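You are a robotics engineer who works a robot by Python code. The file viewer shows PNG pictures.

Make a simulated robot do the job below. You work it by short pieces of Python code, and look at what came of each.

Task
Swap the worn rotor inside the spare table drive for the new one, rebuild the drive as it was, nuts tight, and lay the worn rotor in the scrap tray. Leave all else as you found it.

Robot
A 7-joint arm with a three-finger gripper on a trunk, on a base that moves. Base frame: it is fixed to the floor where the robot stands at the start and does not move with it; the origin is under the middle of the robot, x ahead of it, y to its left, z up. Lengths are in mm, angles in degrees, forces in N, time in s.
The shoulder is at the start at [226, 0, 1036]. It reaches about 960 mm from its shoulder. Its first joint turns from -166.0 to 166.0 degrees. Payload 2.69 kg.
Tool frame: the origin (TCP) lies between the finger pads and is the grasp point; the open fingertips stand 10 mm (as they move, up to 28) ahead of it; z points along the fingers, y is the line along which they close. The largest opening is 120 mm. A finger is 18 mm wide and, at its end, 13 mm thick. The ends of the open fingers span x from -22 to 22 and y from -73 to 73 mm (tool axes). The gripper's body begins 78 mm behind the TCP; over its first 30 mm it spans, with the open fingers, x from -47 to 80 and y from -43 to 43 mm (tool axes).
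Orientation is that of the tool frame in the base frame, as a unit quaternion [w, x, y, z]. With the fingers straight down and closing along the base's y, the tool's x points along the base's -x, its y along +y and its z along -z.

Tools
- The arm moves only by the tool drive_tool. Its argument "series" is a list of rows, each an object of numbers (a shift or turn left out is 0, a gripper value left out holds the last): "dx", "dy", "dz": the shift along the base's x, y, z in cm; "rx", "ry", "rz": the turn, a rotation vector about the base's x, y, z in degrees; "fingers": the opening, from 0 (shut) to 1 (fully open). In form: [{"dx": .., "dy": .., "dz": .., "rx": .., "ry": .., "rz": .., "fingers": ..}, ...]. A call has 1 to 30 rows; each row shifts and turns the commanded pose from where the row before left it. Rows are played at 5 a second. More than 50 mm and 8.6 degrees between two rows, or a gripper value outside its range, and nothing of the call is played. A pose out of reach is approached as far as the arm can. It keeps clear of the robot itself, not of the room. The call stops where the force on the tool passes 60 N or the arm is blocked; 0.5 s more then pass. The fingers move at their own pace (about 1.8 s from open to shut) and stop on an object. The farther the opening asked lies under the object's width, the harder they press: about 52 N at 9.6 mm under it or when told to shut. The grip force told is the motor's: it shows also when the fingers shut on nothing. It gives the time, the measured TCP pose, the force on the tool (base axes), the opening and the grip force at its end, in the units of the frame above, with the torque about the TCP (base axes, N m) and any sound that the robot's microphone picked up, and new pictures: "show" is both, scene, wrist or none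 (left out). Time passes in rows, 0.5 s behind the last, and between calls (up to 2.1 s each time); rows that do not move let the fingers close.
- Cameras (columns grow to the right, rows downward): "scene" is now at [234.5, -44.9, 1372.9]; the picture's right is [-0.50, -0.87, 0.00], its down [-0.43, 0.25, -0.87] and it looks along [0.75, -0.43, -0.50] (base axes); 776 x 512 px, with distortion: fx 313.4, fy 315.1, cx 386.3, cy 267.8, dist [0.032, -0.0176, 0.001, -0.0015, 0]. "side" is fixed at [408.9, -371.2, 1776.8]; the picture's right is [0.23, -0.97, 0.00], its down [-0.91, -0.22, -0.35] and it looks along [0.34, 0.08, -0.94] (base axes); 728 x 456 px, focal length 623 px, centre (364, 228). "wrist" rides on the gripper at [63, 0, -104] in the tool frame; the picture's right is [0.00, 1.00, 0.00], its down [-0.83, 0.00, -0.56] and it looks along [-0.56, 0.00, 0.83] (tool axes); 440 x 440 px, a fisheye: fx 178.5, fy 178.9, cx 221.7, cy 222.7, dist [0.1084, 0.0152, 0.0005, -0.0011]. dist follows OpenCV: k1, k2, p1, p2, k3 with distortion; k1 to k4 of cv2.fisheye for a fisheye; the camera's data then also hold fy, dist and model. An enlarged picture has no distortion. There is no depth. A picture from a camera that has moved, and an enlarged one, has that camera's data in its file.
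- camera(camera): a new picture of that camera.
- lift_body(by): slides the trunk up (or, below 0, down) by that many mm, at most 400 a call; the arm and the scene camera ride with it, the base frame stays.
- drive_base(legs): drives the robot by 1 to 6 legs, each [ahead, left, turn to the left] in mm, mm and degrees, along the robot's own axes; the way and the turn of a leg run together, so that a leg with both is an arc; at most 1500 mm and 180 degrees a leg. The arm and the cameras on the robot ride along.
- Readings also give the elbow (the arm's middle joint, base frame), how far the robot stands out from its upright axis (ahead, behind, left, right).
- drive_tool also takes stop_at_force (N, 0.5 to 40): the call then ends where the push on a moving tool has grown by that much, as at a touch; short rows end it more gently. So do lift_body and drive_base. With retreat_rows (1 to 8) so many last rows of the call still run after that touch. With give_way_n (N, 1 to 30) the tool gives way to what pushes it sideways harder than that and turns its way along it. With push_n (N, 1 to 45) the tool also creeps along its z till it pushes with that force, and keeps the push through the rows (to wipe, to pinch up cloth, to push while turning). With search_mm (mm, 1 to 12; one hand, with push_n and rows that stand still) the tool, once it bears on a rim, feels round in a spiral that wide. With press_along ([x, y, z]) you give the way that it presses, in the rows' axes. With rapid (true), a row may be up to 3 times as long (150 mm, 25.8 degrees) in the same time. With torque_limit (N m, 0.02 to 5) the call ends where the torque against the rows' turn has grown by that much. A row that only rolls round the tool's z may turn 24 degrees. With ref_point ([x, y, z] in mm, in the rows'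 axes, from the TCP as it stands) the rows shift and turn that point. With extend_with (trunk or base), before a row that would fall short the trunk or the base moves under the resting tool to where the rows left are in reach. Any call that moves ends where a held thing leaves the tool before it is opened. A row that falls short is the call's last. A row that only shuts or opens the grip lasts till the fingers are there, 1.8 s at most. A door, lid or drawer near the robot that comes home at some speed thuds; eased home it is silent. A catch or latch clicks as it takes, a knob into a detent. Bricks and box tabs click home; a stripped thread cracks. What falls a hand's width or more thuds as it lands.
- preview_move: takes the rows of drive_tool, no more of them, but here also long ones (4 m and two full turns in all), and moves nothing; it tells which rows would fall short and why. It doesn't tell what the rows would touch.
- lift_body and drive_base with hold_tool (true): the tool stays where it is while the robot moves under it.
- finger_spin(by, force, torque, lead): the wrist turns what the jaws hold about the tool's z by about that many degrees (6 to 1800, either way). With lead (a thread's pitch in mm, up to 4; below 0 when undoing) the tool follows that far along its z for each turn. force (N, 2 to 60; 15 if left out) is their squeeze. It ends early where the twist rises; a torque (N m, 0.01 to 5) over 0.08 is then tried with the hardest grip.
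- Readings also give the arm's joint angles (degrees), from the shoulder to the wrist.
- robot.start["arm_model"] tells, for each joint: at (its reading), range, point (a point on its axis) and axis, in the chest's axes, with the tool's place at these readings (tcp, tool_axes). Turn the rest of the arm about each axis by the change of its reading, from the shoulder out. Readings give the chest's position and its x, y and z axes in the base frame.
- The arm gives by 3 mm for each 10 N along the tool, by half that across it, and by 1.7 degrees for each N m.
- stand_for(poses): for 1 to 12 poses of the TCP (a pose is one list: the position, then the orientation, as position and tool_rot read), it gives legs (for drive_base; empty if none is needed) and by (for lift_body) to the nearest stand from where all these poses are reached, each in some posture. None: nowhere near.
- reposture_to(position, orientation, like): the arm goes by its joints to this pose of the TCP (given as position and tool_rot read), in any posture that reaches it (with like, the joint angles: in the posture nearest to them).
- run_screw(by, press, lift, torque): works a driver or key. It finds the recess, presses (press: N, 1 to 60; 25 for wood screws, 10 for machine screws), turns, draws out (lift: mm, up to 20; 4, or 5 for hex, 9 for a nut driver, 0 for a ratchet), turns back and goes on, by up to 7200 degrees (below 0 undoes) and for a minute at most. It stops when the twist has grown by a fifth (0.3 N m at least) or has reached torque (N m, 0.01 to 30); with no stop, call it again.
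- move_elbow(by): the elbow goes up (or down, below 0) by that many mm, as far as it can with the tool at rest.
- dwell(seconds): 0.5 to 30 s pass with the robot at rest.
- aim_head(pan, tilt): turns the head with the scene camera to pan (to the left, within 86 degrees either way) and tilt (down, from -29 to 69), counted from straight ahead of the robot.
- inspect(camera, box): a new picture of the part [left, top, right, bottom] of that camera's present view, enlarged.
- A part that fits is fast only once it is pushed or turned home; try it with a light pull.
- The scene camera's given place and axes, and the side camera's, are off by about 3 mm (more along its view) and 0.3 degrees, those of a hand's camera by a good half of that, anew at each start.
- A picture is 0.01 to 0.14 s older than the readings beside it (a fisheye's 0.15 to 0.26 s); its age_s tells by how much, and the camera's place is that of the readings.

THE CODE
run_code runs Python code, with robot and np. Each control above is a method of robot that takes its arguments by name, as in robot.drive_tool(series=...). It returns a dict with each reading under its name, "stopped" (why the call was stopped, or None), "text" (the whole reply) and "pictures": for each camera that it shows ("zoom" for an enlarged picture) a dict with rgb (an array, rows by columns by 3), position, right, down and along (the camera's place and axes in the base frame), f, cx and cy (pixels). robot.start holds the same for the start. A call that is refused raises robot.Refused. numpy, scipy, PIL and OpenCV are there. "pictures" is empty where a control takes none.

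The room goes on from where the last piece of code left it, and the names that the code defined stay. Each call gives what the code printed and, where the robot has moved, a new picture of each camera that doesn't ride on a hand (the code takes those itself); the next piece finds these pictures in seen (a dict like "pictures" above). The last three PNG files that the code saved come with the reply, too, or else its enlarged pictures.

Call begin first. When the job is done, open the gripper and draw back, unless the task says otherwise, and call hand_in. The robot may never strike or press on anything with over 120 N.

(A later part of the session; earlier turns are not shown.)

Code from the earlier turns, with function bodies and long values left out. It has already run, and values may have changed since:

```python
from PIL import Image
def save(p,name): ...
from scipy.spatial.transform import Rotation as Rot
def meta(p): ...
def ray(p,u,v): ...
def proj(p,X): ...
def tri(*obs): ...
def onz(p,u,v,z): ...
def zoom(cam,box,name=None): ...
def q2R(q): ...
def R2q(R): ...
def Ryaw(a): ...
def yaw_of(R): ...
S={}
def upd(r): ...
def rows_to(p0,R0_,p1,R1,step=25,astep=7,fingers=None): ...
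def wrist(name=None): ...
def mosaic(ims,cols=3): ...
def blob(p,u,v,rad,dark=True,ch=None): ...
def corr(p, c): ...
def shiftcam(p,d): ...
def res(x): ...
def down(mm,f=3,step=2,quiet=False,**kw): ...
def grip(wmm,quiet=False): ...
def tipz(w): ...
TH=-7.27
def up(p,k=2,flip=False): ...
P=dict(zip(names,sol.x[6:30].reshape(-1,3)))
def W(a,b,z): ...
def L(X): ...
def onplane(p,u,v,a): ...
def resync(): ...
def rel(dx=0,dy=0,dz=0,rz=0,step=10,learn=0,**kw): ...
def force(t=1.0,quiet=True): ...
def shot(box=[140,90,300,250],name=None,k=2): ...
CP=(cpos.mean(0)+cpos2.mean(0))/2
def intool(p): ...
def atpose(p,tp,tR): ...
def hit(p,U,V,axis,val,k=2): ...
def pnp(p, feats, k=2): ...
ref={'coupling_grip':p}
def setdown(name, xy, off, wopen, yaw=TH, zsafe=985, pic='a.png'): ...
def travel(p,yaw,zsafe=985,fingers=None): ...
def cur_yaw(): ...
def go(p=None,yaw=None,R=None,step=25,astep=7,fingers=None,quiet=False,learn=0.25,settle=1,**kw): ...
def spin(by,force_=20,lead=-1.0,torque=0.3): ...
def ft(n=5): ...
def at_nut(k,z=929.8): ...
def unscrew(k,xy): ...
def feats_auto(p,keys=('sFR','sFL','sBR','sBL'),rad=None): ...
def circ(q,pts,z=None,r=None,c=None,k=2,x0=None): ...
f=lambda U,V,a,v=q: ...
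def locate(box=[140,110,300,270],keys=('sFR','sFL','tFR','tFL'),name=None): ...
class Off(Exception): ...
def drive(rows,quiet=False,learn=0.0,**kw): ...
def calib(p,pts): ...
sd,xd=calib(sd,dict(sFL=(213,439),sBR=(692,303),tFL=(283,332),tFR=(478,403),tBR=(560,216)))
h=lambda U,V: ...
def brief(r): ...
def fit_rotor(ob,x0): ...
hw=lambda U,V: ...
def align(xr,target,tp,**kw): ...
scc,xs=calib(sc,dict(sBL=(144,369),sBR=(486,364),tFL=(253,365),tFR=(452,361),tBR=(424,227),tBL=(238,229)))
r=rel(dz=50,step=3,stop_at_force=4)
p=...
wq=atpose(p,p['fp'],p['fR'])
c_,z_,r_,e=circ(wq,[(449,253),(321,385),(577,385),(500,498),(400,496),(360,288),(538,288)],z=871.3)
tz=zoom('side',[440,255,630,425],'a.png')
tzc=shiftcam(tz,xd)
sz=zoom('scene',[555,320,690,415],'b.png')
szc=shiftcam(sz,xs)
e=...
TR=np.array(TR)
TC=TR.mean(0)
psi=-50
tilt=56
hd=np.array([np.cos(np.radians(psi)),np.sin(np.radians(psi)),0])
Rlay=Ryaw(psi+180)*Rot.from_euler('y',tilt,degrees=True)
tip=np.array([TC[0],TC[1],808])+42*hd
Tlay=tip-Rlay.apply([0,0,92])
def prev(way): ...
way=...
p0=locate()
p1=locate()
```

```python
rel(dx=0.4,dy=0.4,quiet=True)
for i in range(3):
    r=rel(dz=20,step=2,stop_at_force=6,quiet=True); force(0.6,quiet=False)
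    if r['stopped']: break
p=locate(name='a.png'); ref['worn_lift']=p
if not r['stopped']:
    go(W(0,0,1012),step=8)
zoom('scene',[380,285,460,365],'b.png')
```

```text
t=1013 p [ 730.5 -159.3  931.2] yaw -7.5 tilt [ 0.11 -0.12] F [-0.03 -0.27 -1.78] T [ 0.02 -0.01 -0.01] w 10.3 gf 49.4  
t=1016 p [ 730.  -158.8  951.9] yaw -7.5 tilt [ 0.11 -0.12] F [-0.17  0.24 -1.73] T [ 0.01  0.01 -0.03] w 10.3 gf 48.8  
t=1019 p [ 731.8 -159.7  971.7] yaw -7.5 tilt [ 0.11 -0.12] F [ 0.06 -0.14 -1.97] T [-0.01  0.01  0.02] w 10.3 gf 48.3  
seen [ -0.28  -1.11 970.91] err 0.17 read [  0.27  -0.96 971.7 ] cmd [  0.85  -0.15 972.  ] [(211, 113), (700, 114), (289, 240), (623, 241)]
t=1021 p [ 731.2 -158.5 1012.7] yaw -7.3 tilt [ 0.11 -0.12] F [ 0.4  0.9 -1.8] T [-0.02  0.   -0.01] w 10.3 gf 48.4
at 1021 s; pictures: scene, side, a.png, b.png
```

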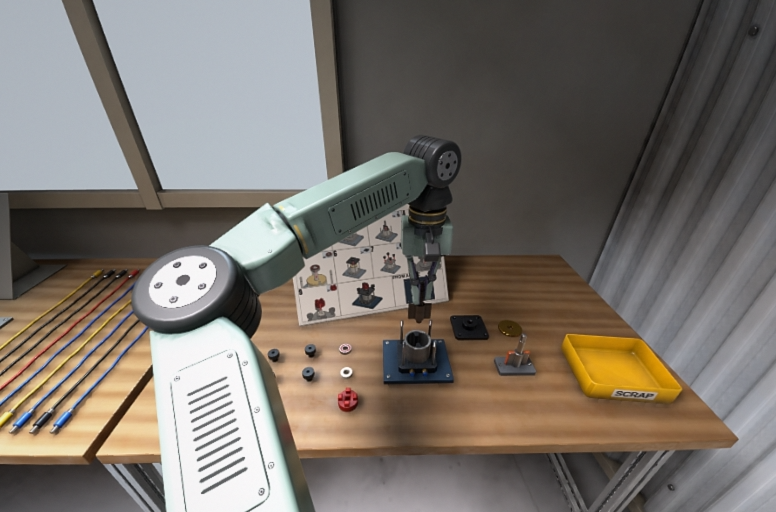

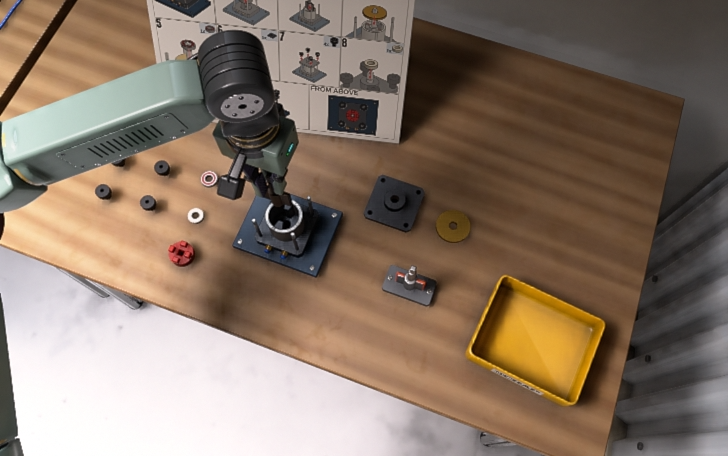

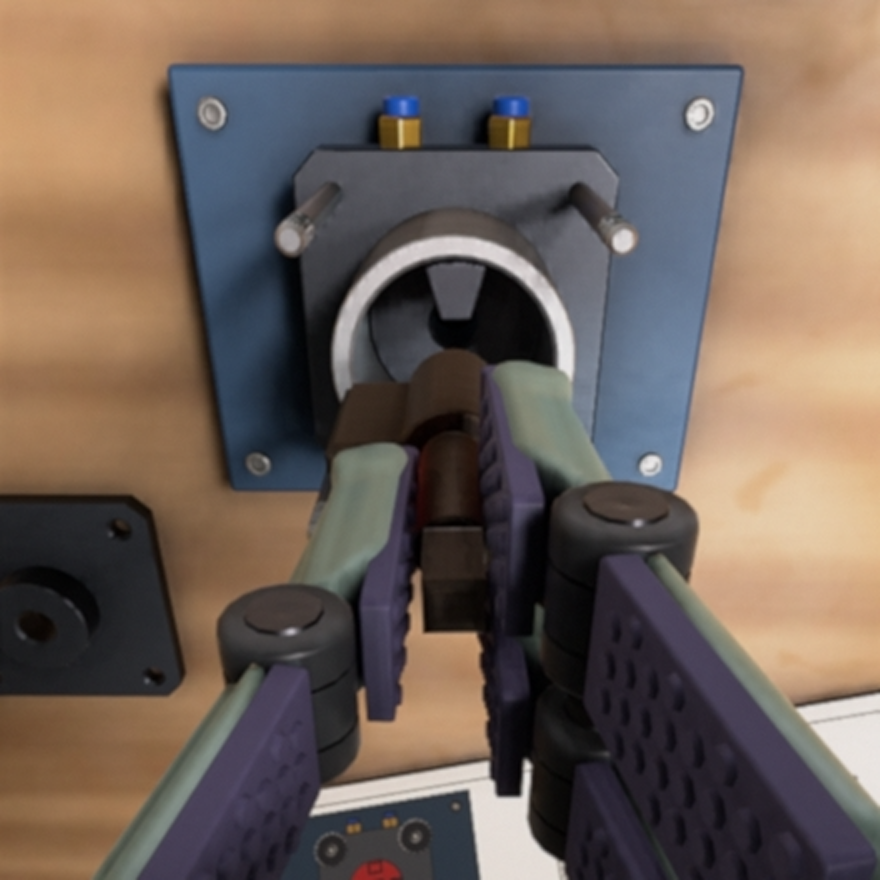

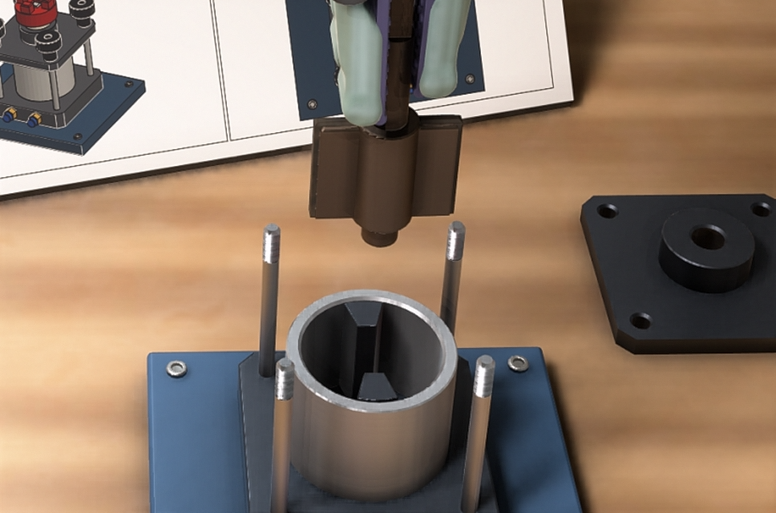

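```python
prev(way[1:])
r=go([590,-260,1012],yaw=65,step=12,astep=5); print(r['elbow'],r['joint angles'])
r=go([560,-380,1005],yaw=130,step=12,astep=5); print(r['elbow'],r['joint angles'])
r=go([Tlay[0]-15,Tlay[1]+20,970],R=Rlay,step=8,astep=3); print(r['elbow'],r['joint angles'])
p=shot([110,90,330,310],'a.png')
```

```text
7 every row is in reach
t=1025 p [ 589.6 -260.6 1012. ] yaw 65.1 tilt [-0.41  0.01] F [ 1.5 -0.4 -2.7] T [0.   0.   0.03] w 10.3 gf 48.1  
[543.6, 90.6, 1178.5] [-22.4, 112.7, 74.3, 104.4, 63.4, 98.5, 27.4]
t=1028 p [ 560.6 -382.4 1004.9] yaw 129.9 tilt [0.05 0.1 ] F [-0.6  0.3 -1.3] T [ 0.03 -0.02  0.  ] w 10.3 gf 48.4  
[557.0, -24.5, 1181.6] [-2.3, 113.7, 80.9, 93.0, 65.7, 97.1, -44.4]
t=1032 p [ 599.7 -531.8  970. ] yaw 130.3 tilt [ 30.52 -36.38] F [ 0.2  0.1 -1.4] T [ 0.07  0.06 -0.02] w 10.3 gf 49.1  
[576.1, -33.6, 1118.7] [-0.5, 103.8, 88.7, 112.3, 130.8, 64.3, -76.9]
at 1033 s; pictures: scene, side, a.png
```

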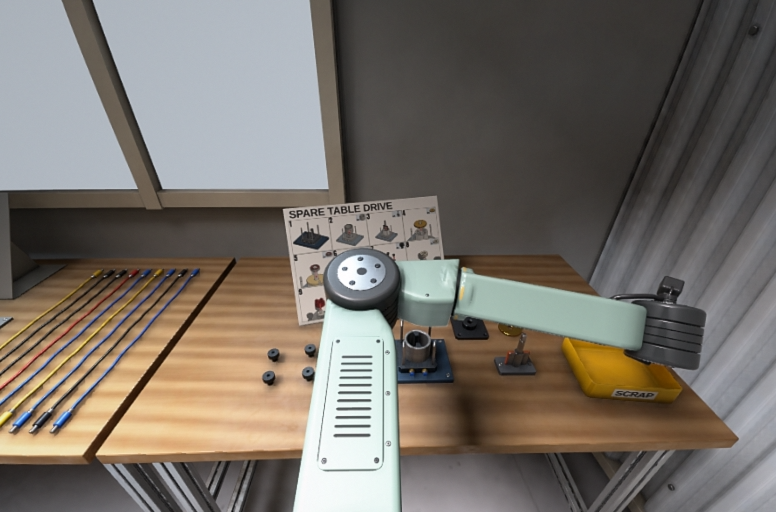

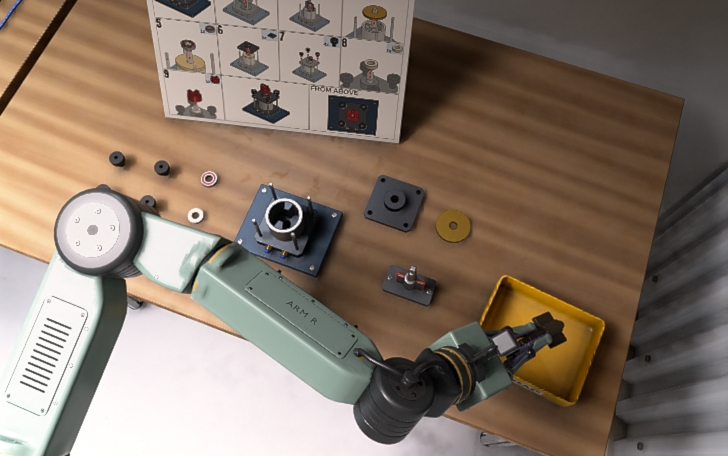

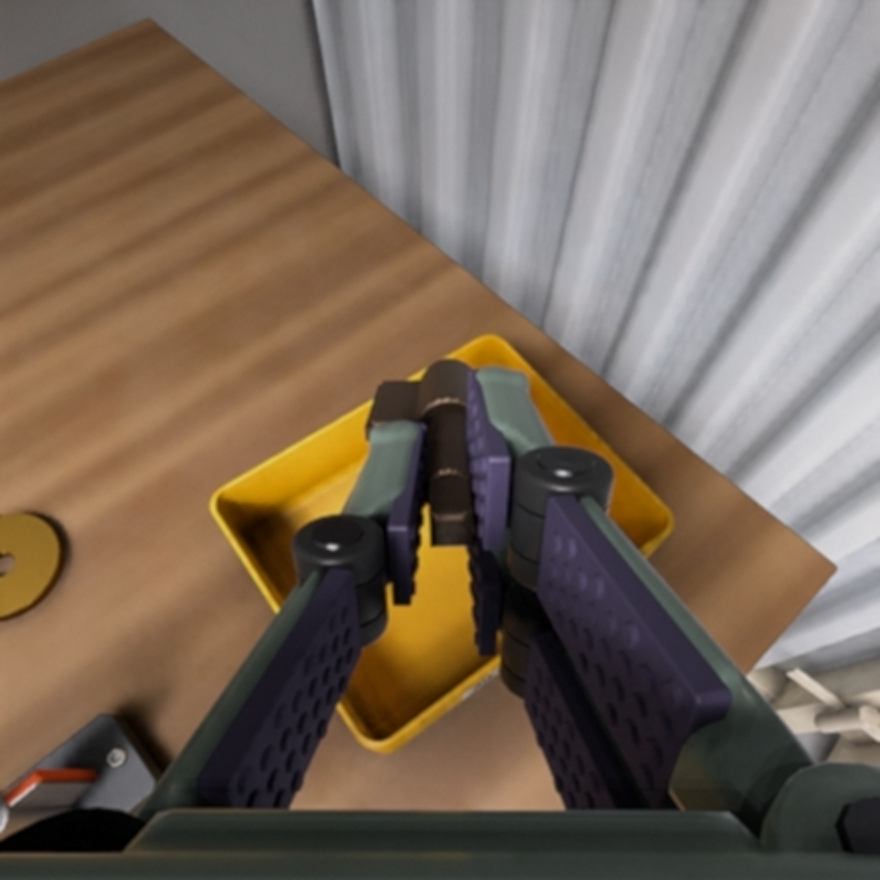

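```python
r=go([Tlay[0],Tlay[1],920],R=Rlay,step=8); print(r['elbow'])
r=go([Tlay[0],Tlay[1],872],R=Rlay,step=3,stop_at_force=3,learn=0); print(r['elbow'])
if not r['stopped']: r=down(24,f=2.5,step=0.8)
force(quiet=False)
p=shot([110,90,330,310],'a.png')
zoom('side',[440,255,630,425],'b.png')
```

```text
t=1035 p [ 615.4 -553.1  920.6] yaw 130.3 tilt [ 30.53 -36.5 ] F [-0.5  0.9 -2. ] T [0.07 0.03 0.01] w 10.3 gf 48.6  
[579.1, -55.0, 1091.1]
t=1039 p [ 614.2 -552.6  873.8] yaw 130.4 tilt [ 30.47 -36.45] F [ 0.6  0.2 -2.8] T [0.05 0.07 0.01] w 10.3 gf 48.5  
[580.4, -56.3, 1061.4]
t=1044 p [ 613.4 -553.   859.7] yaw 130.3 tilt [ 30.6  -36.51] F [ 0.2 -0.2 -2.3] T [ 0.06  0.04 -0.01] w 10.0 gf 48.0 STOP:stopped in row 23: the force on the tool changed by as much as was ask 
t=1045 p [ 614.1 -552.3  860.8] yaw 130.2 tilt [ 30.58 -36.3 ] F [-0.16  0.2  -1.94] T [ 0.08  0.03 -0.02] w 10.0 gf 48.4
at 1045 s; pictures: scene, side, a.png, b.png
```

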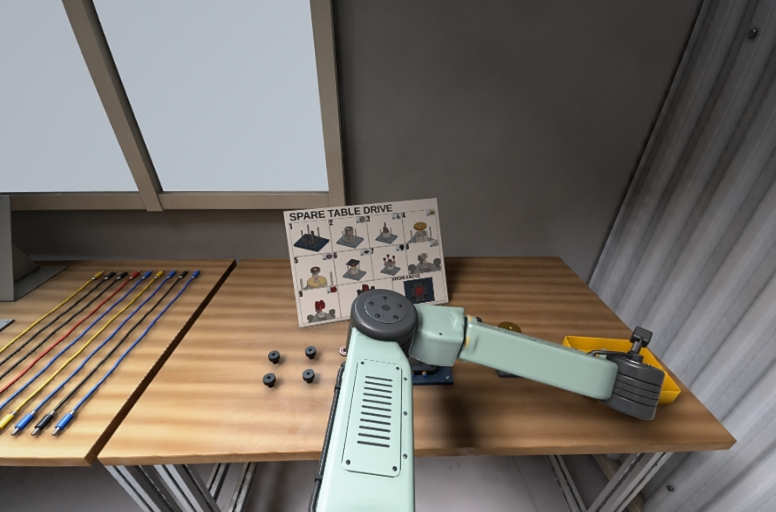

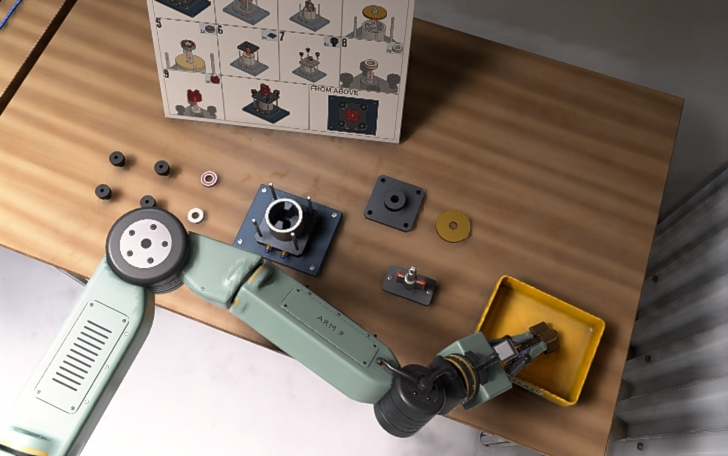

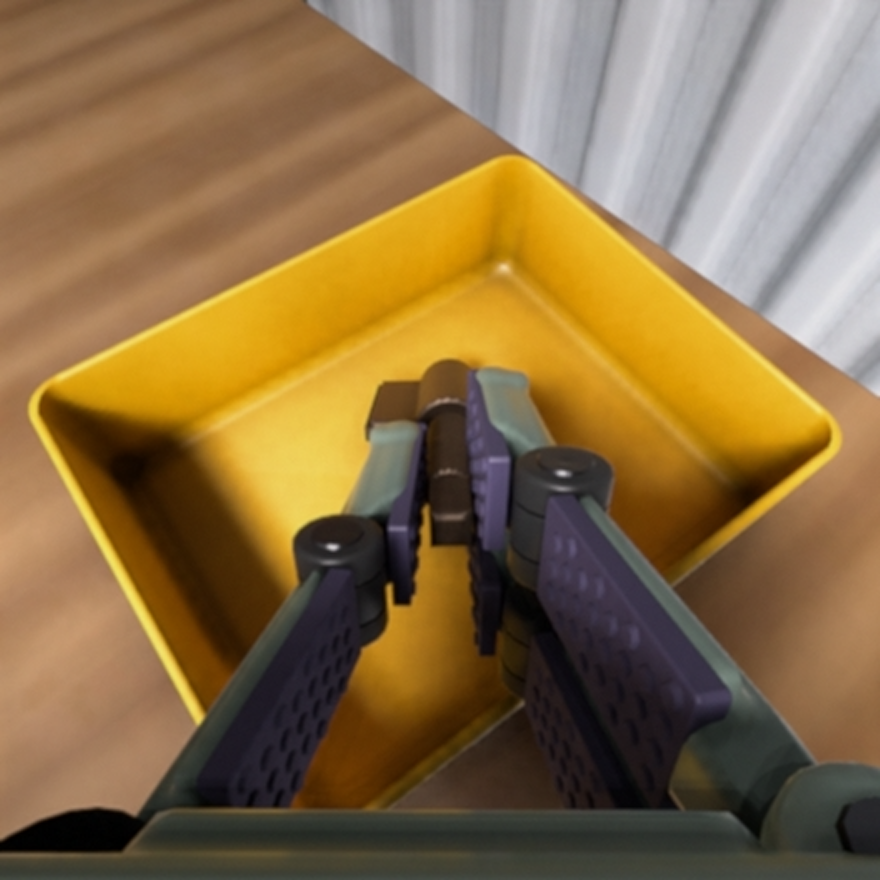

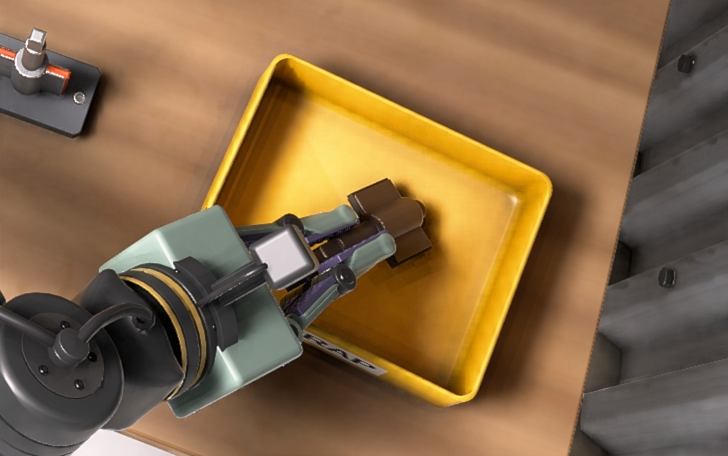

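```python
rel(dz=-1.2,quiet=True)
grip(8);grip(11.5);grip(15);grip(28)
p=shot([110,90,330,310],'a.png')
zoom('side',[440,255,630,425],'b.png')
```

```text
t=1048 p [ 614.7 -552.9  857.5] yaw 129.8 tilt [ 30.66 -36.41] F [-0.26  0.31 -0.66] T [-0.01 -0.01  0.  ] w 10.5 gf 9.3  
t=1049 p [ 614.7 -552.9  857.5] yaw 129.8 tilt [ 30.56 -36.51] F [-0.05 -0.13 -0.12] T [ 0.04  0.01 -0.06] w 11.2 gf 0.0  
t=1050 p [ 614.7 -552.9  857.5] yaw 129.8 tilt [ 30.66 -36.41] F [ 0.03 -0.2  -0.2 ] T [-0.01 -0.02 -0.01] w 15.4 gf 0.1  
t=1051 p [ 614.7 -552.9  857.5] yaw 129.8 tilt [ 30.66 -36.41] F [-0.05 -0.09  0.1 ] T [-0.01  0.02  0.  ] w 28.1 gf 0.4
at 1052 s; pictures: scene, side, a.png, b.png
```

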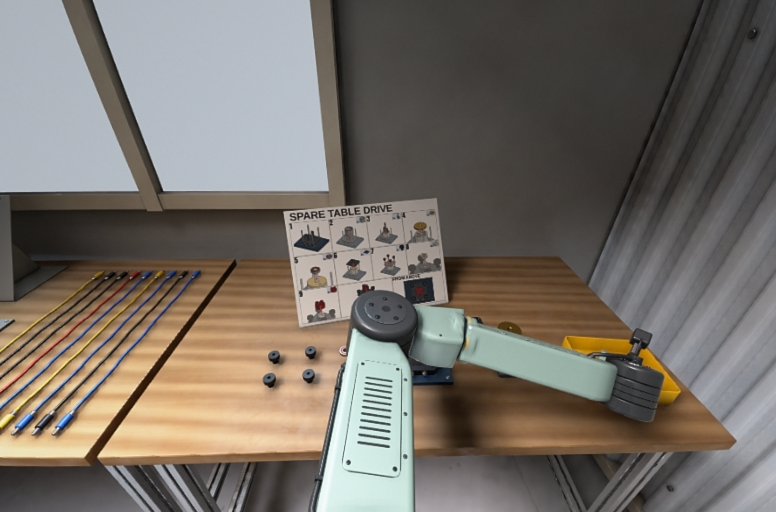

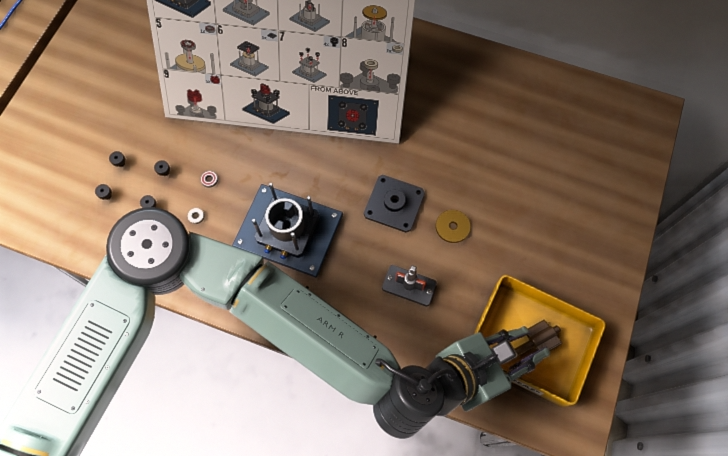

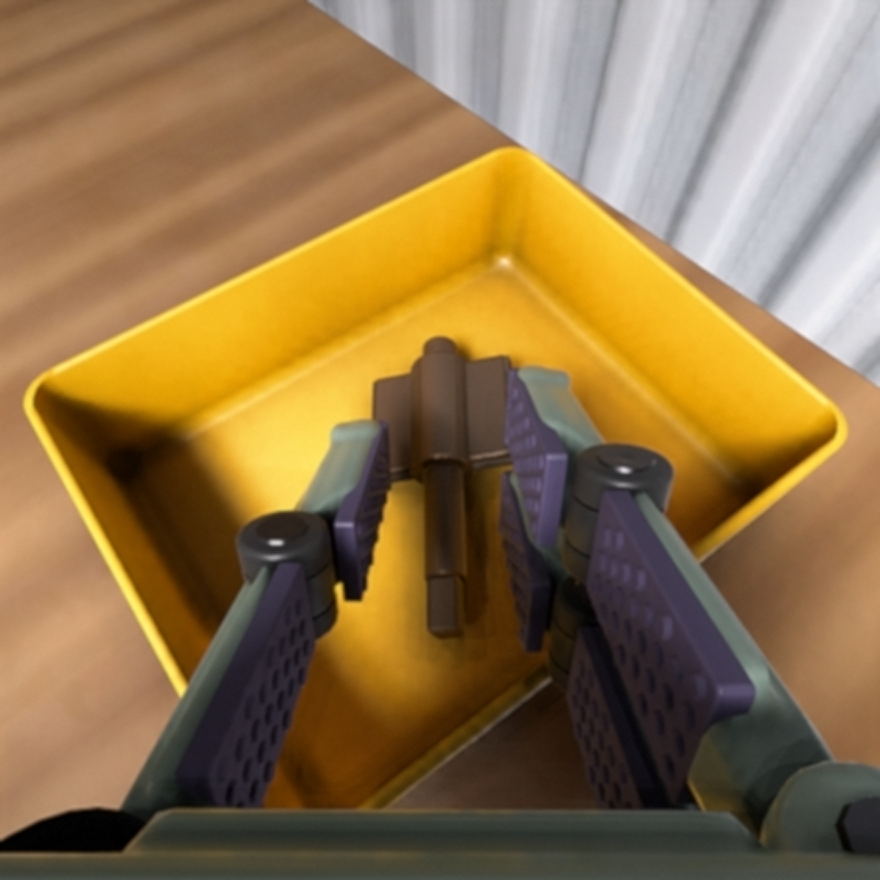

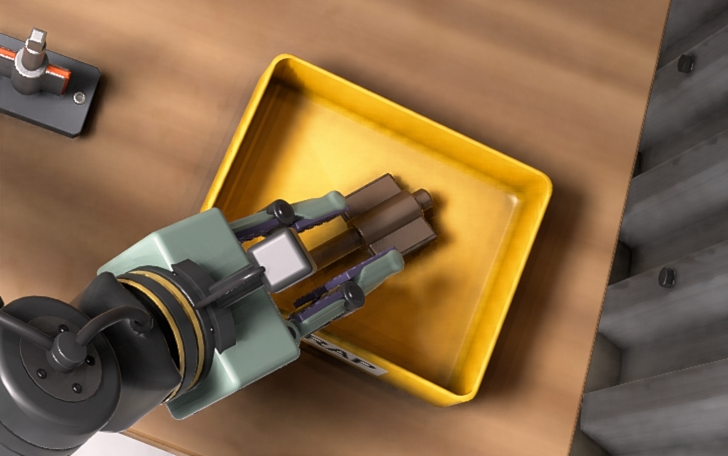

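```python
r=rel(dz=40,step=4,stop_at_force=4)
way=[([Tlay[0]-15,Tlay[1]+20,970],Rlay),([560,-380,1005],Ryaw(130)),([620,-370,1000],Ryaw(60)),([685,-378,990],Ryaw(TH)),([685,-378,945],Ryaw(TH))]
prev(way)
for p1,R1 in way[:-1]: r=go(p1,R=R1,step=14,astep=5,quiet=True)
r=go([685,-378,950],yaw=TH,step=8,fingers=40/120); print(r['joint angles'],r['elbow'])
n1=shot([160,110,280,230],'a.png')
go(yaw=TH+90,quiet=True); n2=shot([160,110,280,230],'b.png')
go(yaw=TH+180,quiet=True); n3=shot([160,110,280,230],'c.png')
```

```text
t=1054 p [ 615.2 -552.7  899. ] yaw 129.8 tilt [ 30.66 -36.41] F [-0.6  0.  -0.3] T [0.03 0.04 0.01] w 28.1 gf 0.1  
8 every row is in reach
t=1067 p [ 686.7 -376.7  950. ] yaw -7.1 tilt [-0.11  0.12] F [0.3 0.3 0. ] T [-0.01  0.    0.01] w 39.8 gf 0.2  
[0.4, 101.2, 81.8, 75.6, 81.0, 100.6, 109.3] [578.6, -41.5, 1112.4]
at 1074 s; pictures: scene, side, a.png, b.png, c.png
```

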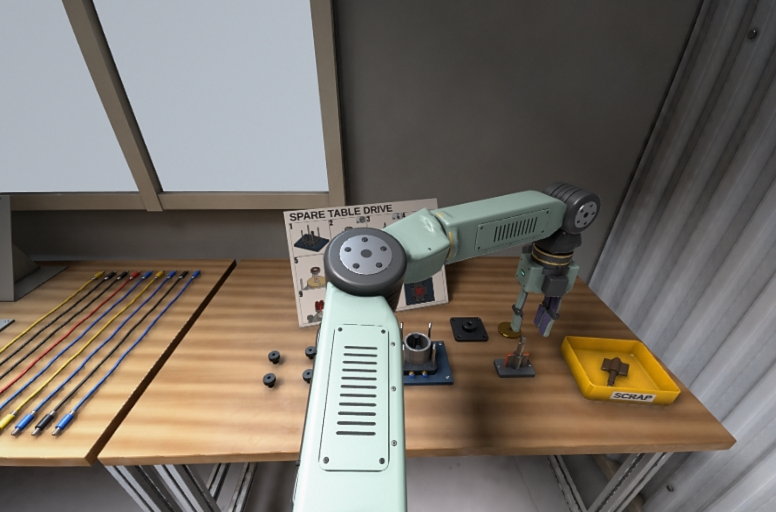

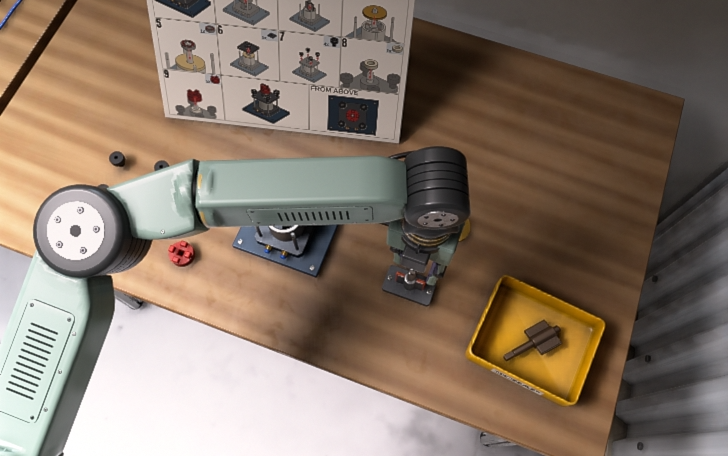

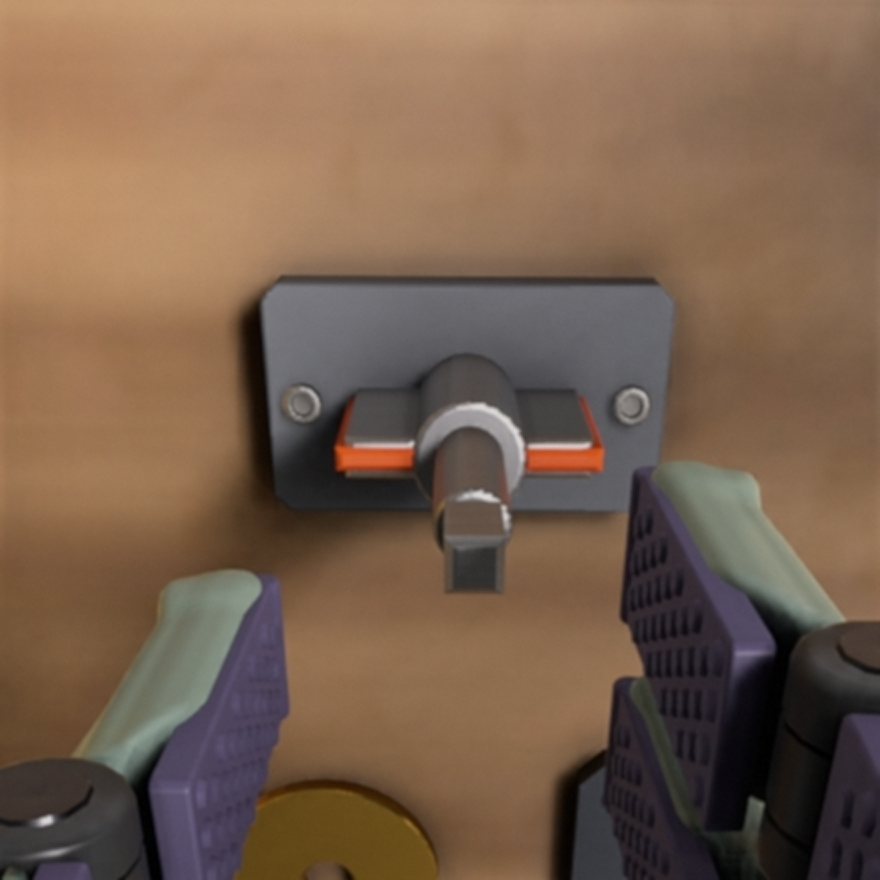

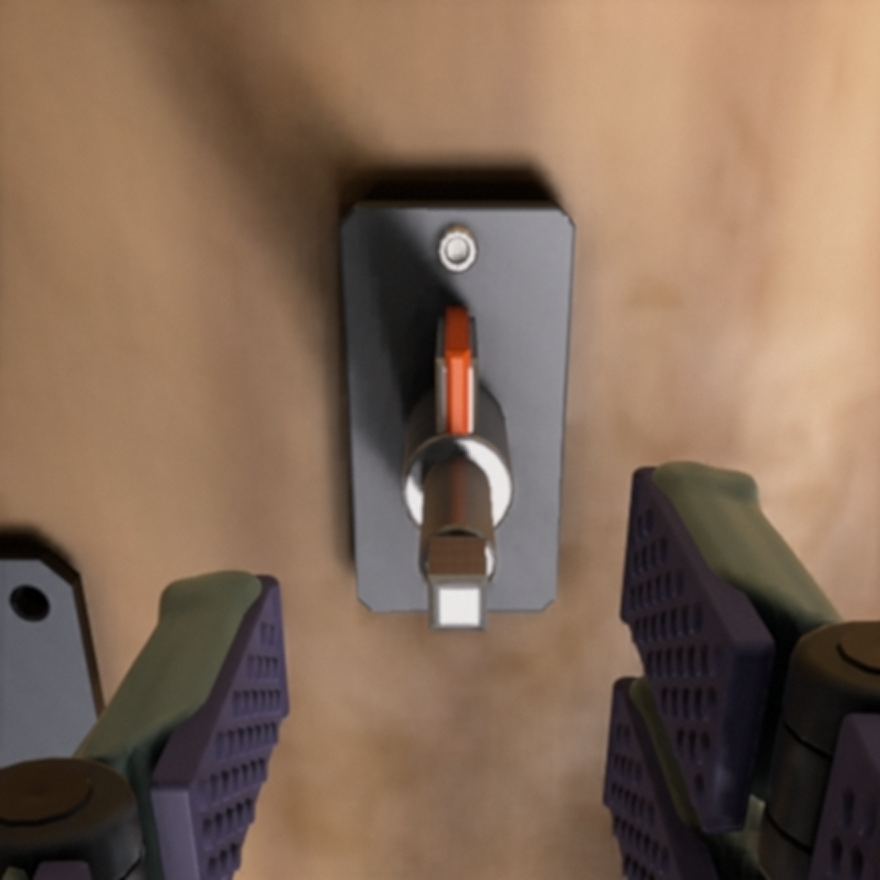

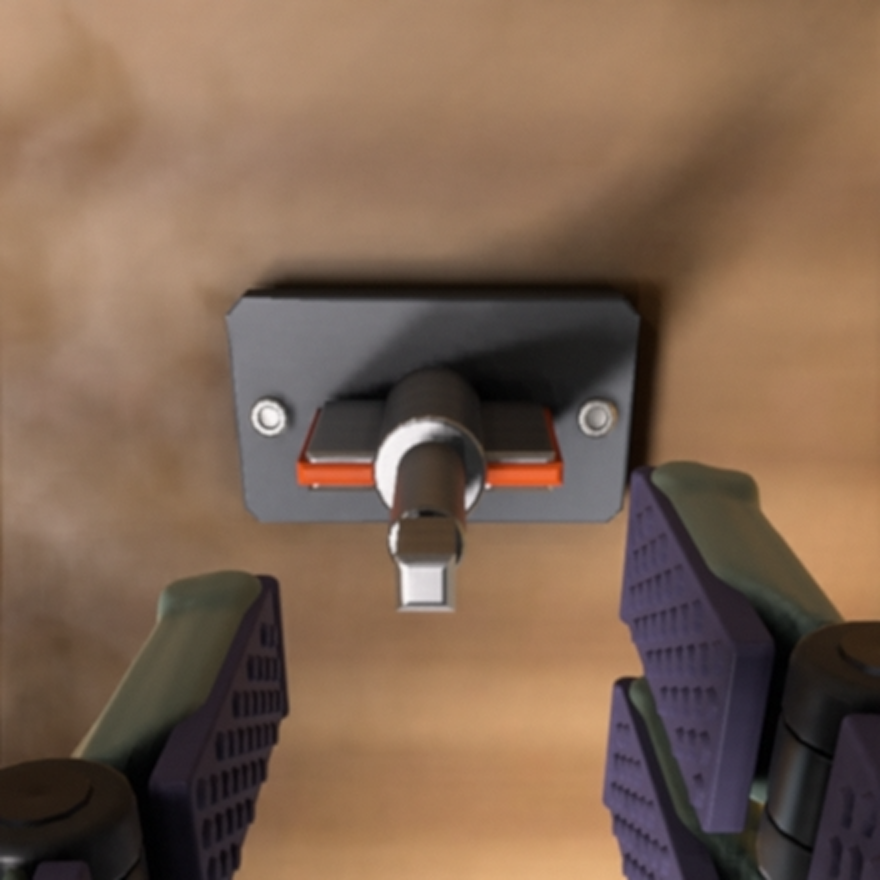

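```python
def both(p):
    # average of the two noisy pose readings
    tp=(p['tp']+p['position']-p['tR'].apply(CP))/2
    return atpose(p,tp,p['tR'])
a1,a2,a3=both(n1),both(n2),both(n3)
top,e=tri((a1,*hw(474,567)),(a2,*hw(459,605)),(a3,*hw(425,585))); print(top,e)
sr,e=tri((a1,*hw(301,403)),(a2,*hw(457,248)),(a3,*hw(598,417))); print(sr,e)
sl,e=tri((a1,*hw(631,405)),(a3,*hw(268,416))); print(sl,e)
print((sr+sl)/2,np.degrees(np.arctan2(-(sl-sr)[0],(sl-sr)[1])))
P['sNR']=sr; P['sNL']=sl
NR=((sr+sl)/2)[:2]*0.5+top[:2]*0.5
go(yaw=TH,quiet=True,fingers=22/120)
go([NR[0],NR[1]-0.6,940],yaw=TH,step=4)
p=shot([160,110,280,230],'a.png')
t=intool(p)
```

```text
[ 684.79 -373.83  900.83] [0.29, 0.16, 0.35]
[ 680.49 -406.94  810.49] [0.3, 0.37, 0.37]
[ 688.91 -340.43  809.82] [0.21, 0.21]
[ 684.7  -373.68  810.16] -7.210726079582232
t=1080 p [ 684.8 -374.7  938.7] yaw -7.5 tilt [-0.11  0.01] F [ 0.3 -0.7  0.4] T [-0.03  0.02  0.02] w 22.0 gf 0.1
at 1081 s; pictures: scene, side, a.png
```

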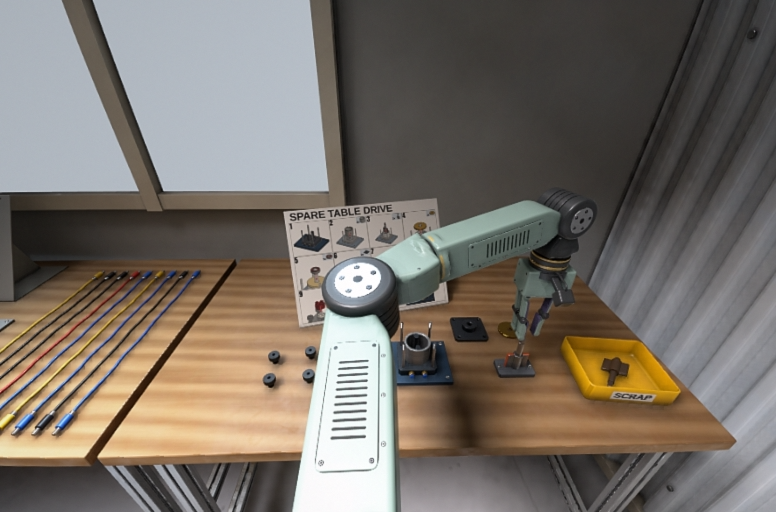

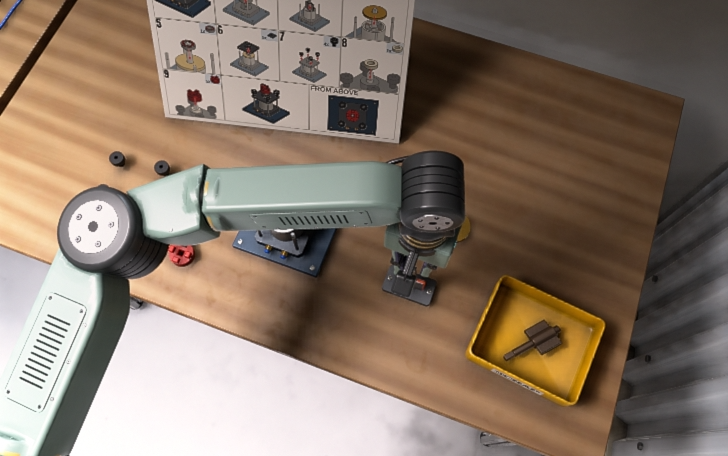

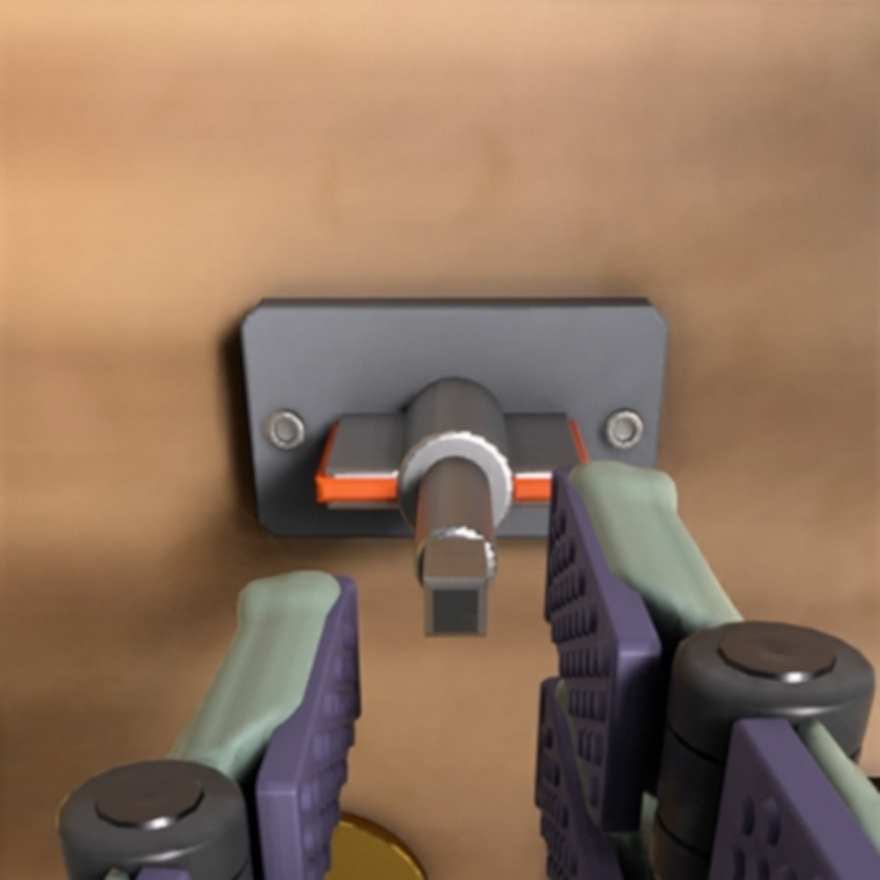

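```python
print(hit(t,456,610,2,938.7-900.8))
r=go([NR[0],NR[1]-0.5,891.5],step=2.5,stop_at_force=3,learn=0)
p0=shot([140,110,300,270])
grip(12);grip(6);F=force(quiet=False); grip(0)
p1=shot([140,110,300,270]); ref['new_grip']=p1
r=rel(dz=18,step=1.2,stop_at_force=7); force(quiet=False)
p2=shot([140,110,300,270]); ref['new_lift']=p2
Image.fromarray(mosaic([p0,p1,p2,ref['worn_lift']],2)).resize((1320,1320),Image.BICUBIC).save('a.png')
zoom('scene',[480,310,560,390],'b.png')
```

```text
[ 0.02  0.62 37.9 ]
t=1085 p [ 685.1 -374.7  892. ] yaw -7.5 tilt [-0.11  0.01] F [-0.6  0.8  0.1] T [0.01 0.01 0.01] w 22.0 gf 0.1  
t=1087 p [ 685.  -374.7  891.8] yaw -7.5 tilt [-0.11  0.01] F [0.   0.32 0.35] T [-0.01  0.02 -0.01] w 12.0 gf 0.0  
t=1088 p [ 685.  -374.7  891.8] yaw -7.5 tilt [-0.11  0.01] F [ 0.11  0.03 -0.21] T [ 0.02 -0.03  0.  ] w 10.3 gf 18.7  
t=1089 p [ 685.  -374.7  891.8] yaw -7.5 tilt [-0.11  0.01] F [ 0.28  0.18 -0.28] T [ 0.03  0.   -0.02] w 10.3 gf 19.1  
t=1090 p [ 685.  -374.8  891.7] yaw -7.5 tilt [-0.11  0.01] F [-0.39 -0.45 -0.29] T [-0.03  0.02 -0.03] w 10.3 gf 49.8  
t=1094 p [ 684.6 -375.1  910.3] yaw -7.5 tilt [-0.11  0.01] F [-0.1 -0.2 -2. ] T [-0.02  0.01  0.  ] w 9.9 gf 49.3  
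t=1095 p [ 684.6 -375.1  910. ] yaw -7.5 tilt [-0.11  0.01] F [-0.16  0.06 -1.86] T [ 0.01 -0.01  0.01] w 9.9 gf 49.4
at 1095 s; pictures: scene, side, a.png, b.png
```

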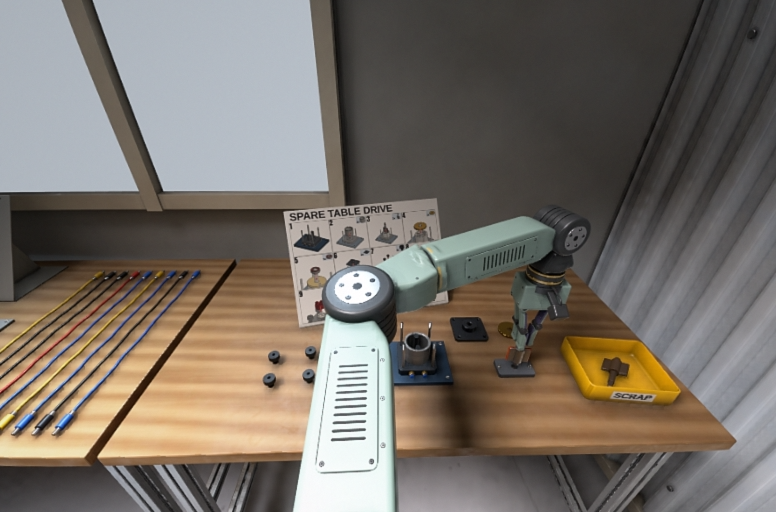

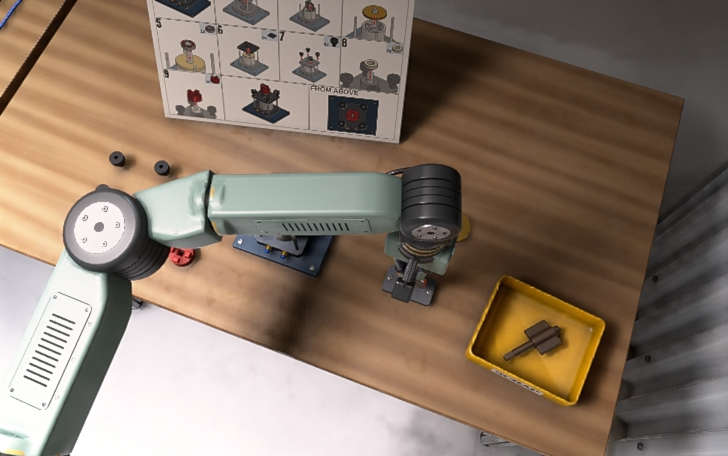

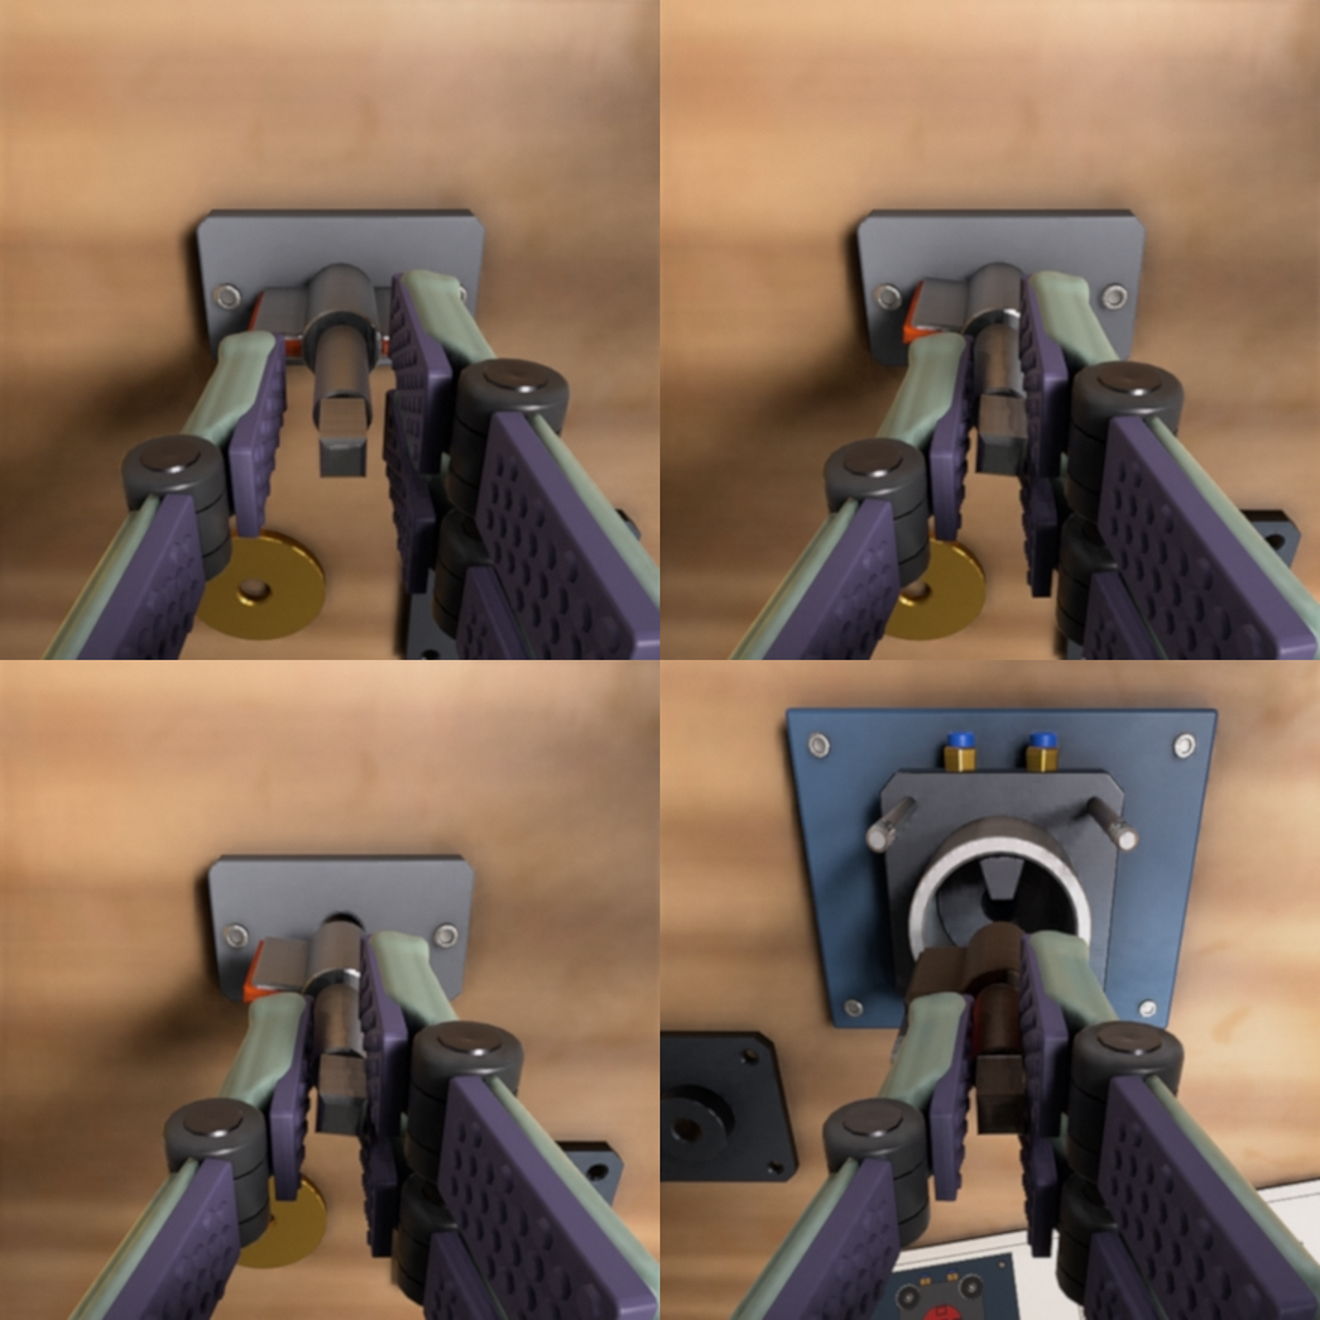

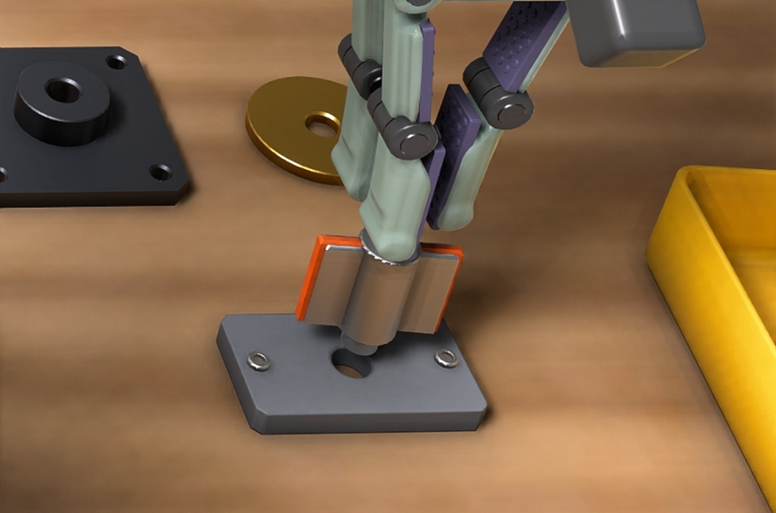

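```python
way=[([NR[0],NR[1],1012],Ryaw(TH)),(W(0,0,1012),Ryaw(TH))]; prev(way)
go([NR[0],NR[1],1012],step=12,quiet=True)
go(W(0,-0.7,1012),yaw=TH,step=12)
go(W(0,-0.7,975),yaw=TH,step=5)
p=locate(name='a.png')
sc=zoom('scene',[385,295,455,365],'b.png')
pz=shot([185,165,255,235],'c.png')
```

```text
3 every row is in reach
t=1102 p [ 729.9 -160.  1012.7] yaw -7.0 tilt [-0.11  0.12] F [ 0.   0.1 -2.7] T [ 0.01 -0.03  0.01] w 9.9 gf 49.2  
t=1104 p [ 733.6 -159.8  975.5] yaw -7.0 tilt [-0.11  0.12] F [-0.6 -0.3 -1.7] T [-0.01  0.   -0.02] w 9.9 gf 49.0  
seen [  1.19  -1.36 975.42] err 0.19 read [  2.17  -0.82 975.6 ] cmd [  0.52  -0.73 975.13] [(215, 107), (695, 111), (293, 229), (620, 231)]
at 1105 s; pictures: scene, side, a.png, b.png, c.png
```

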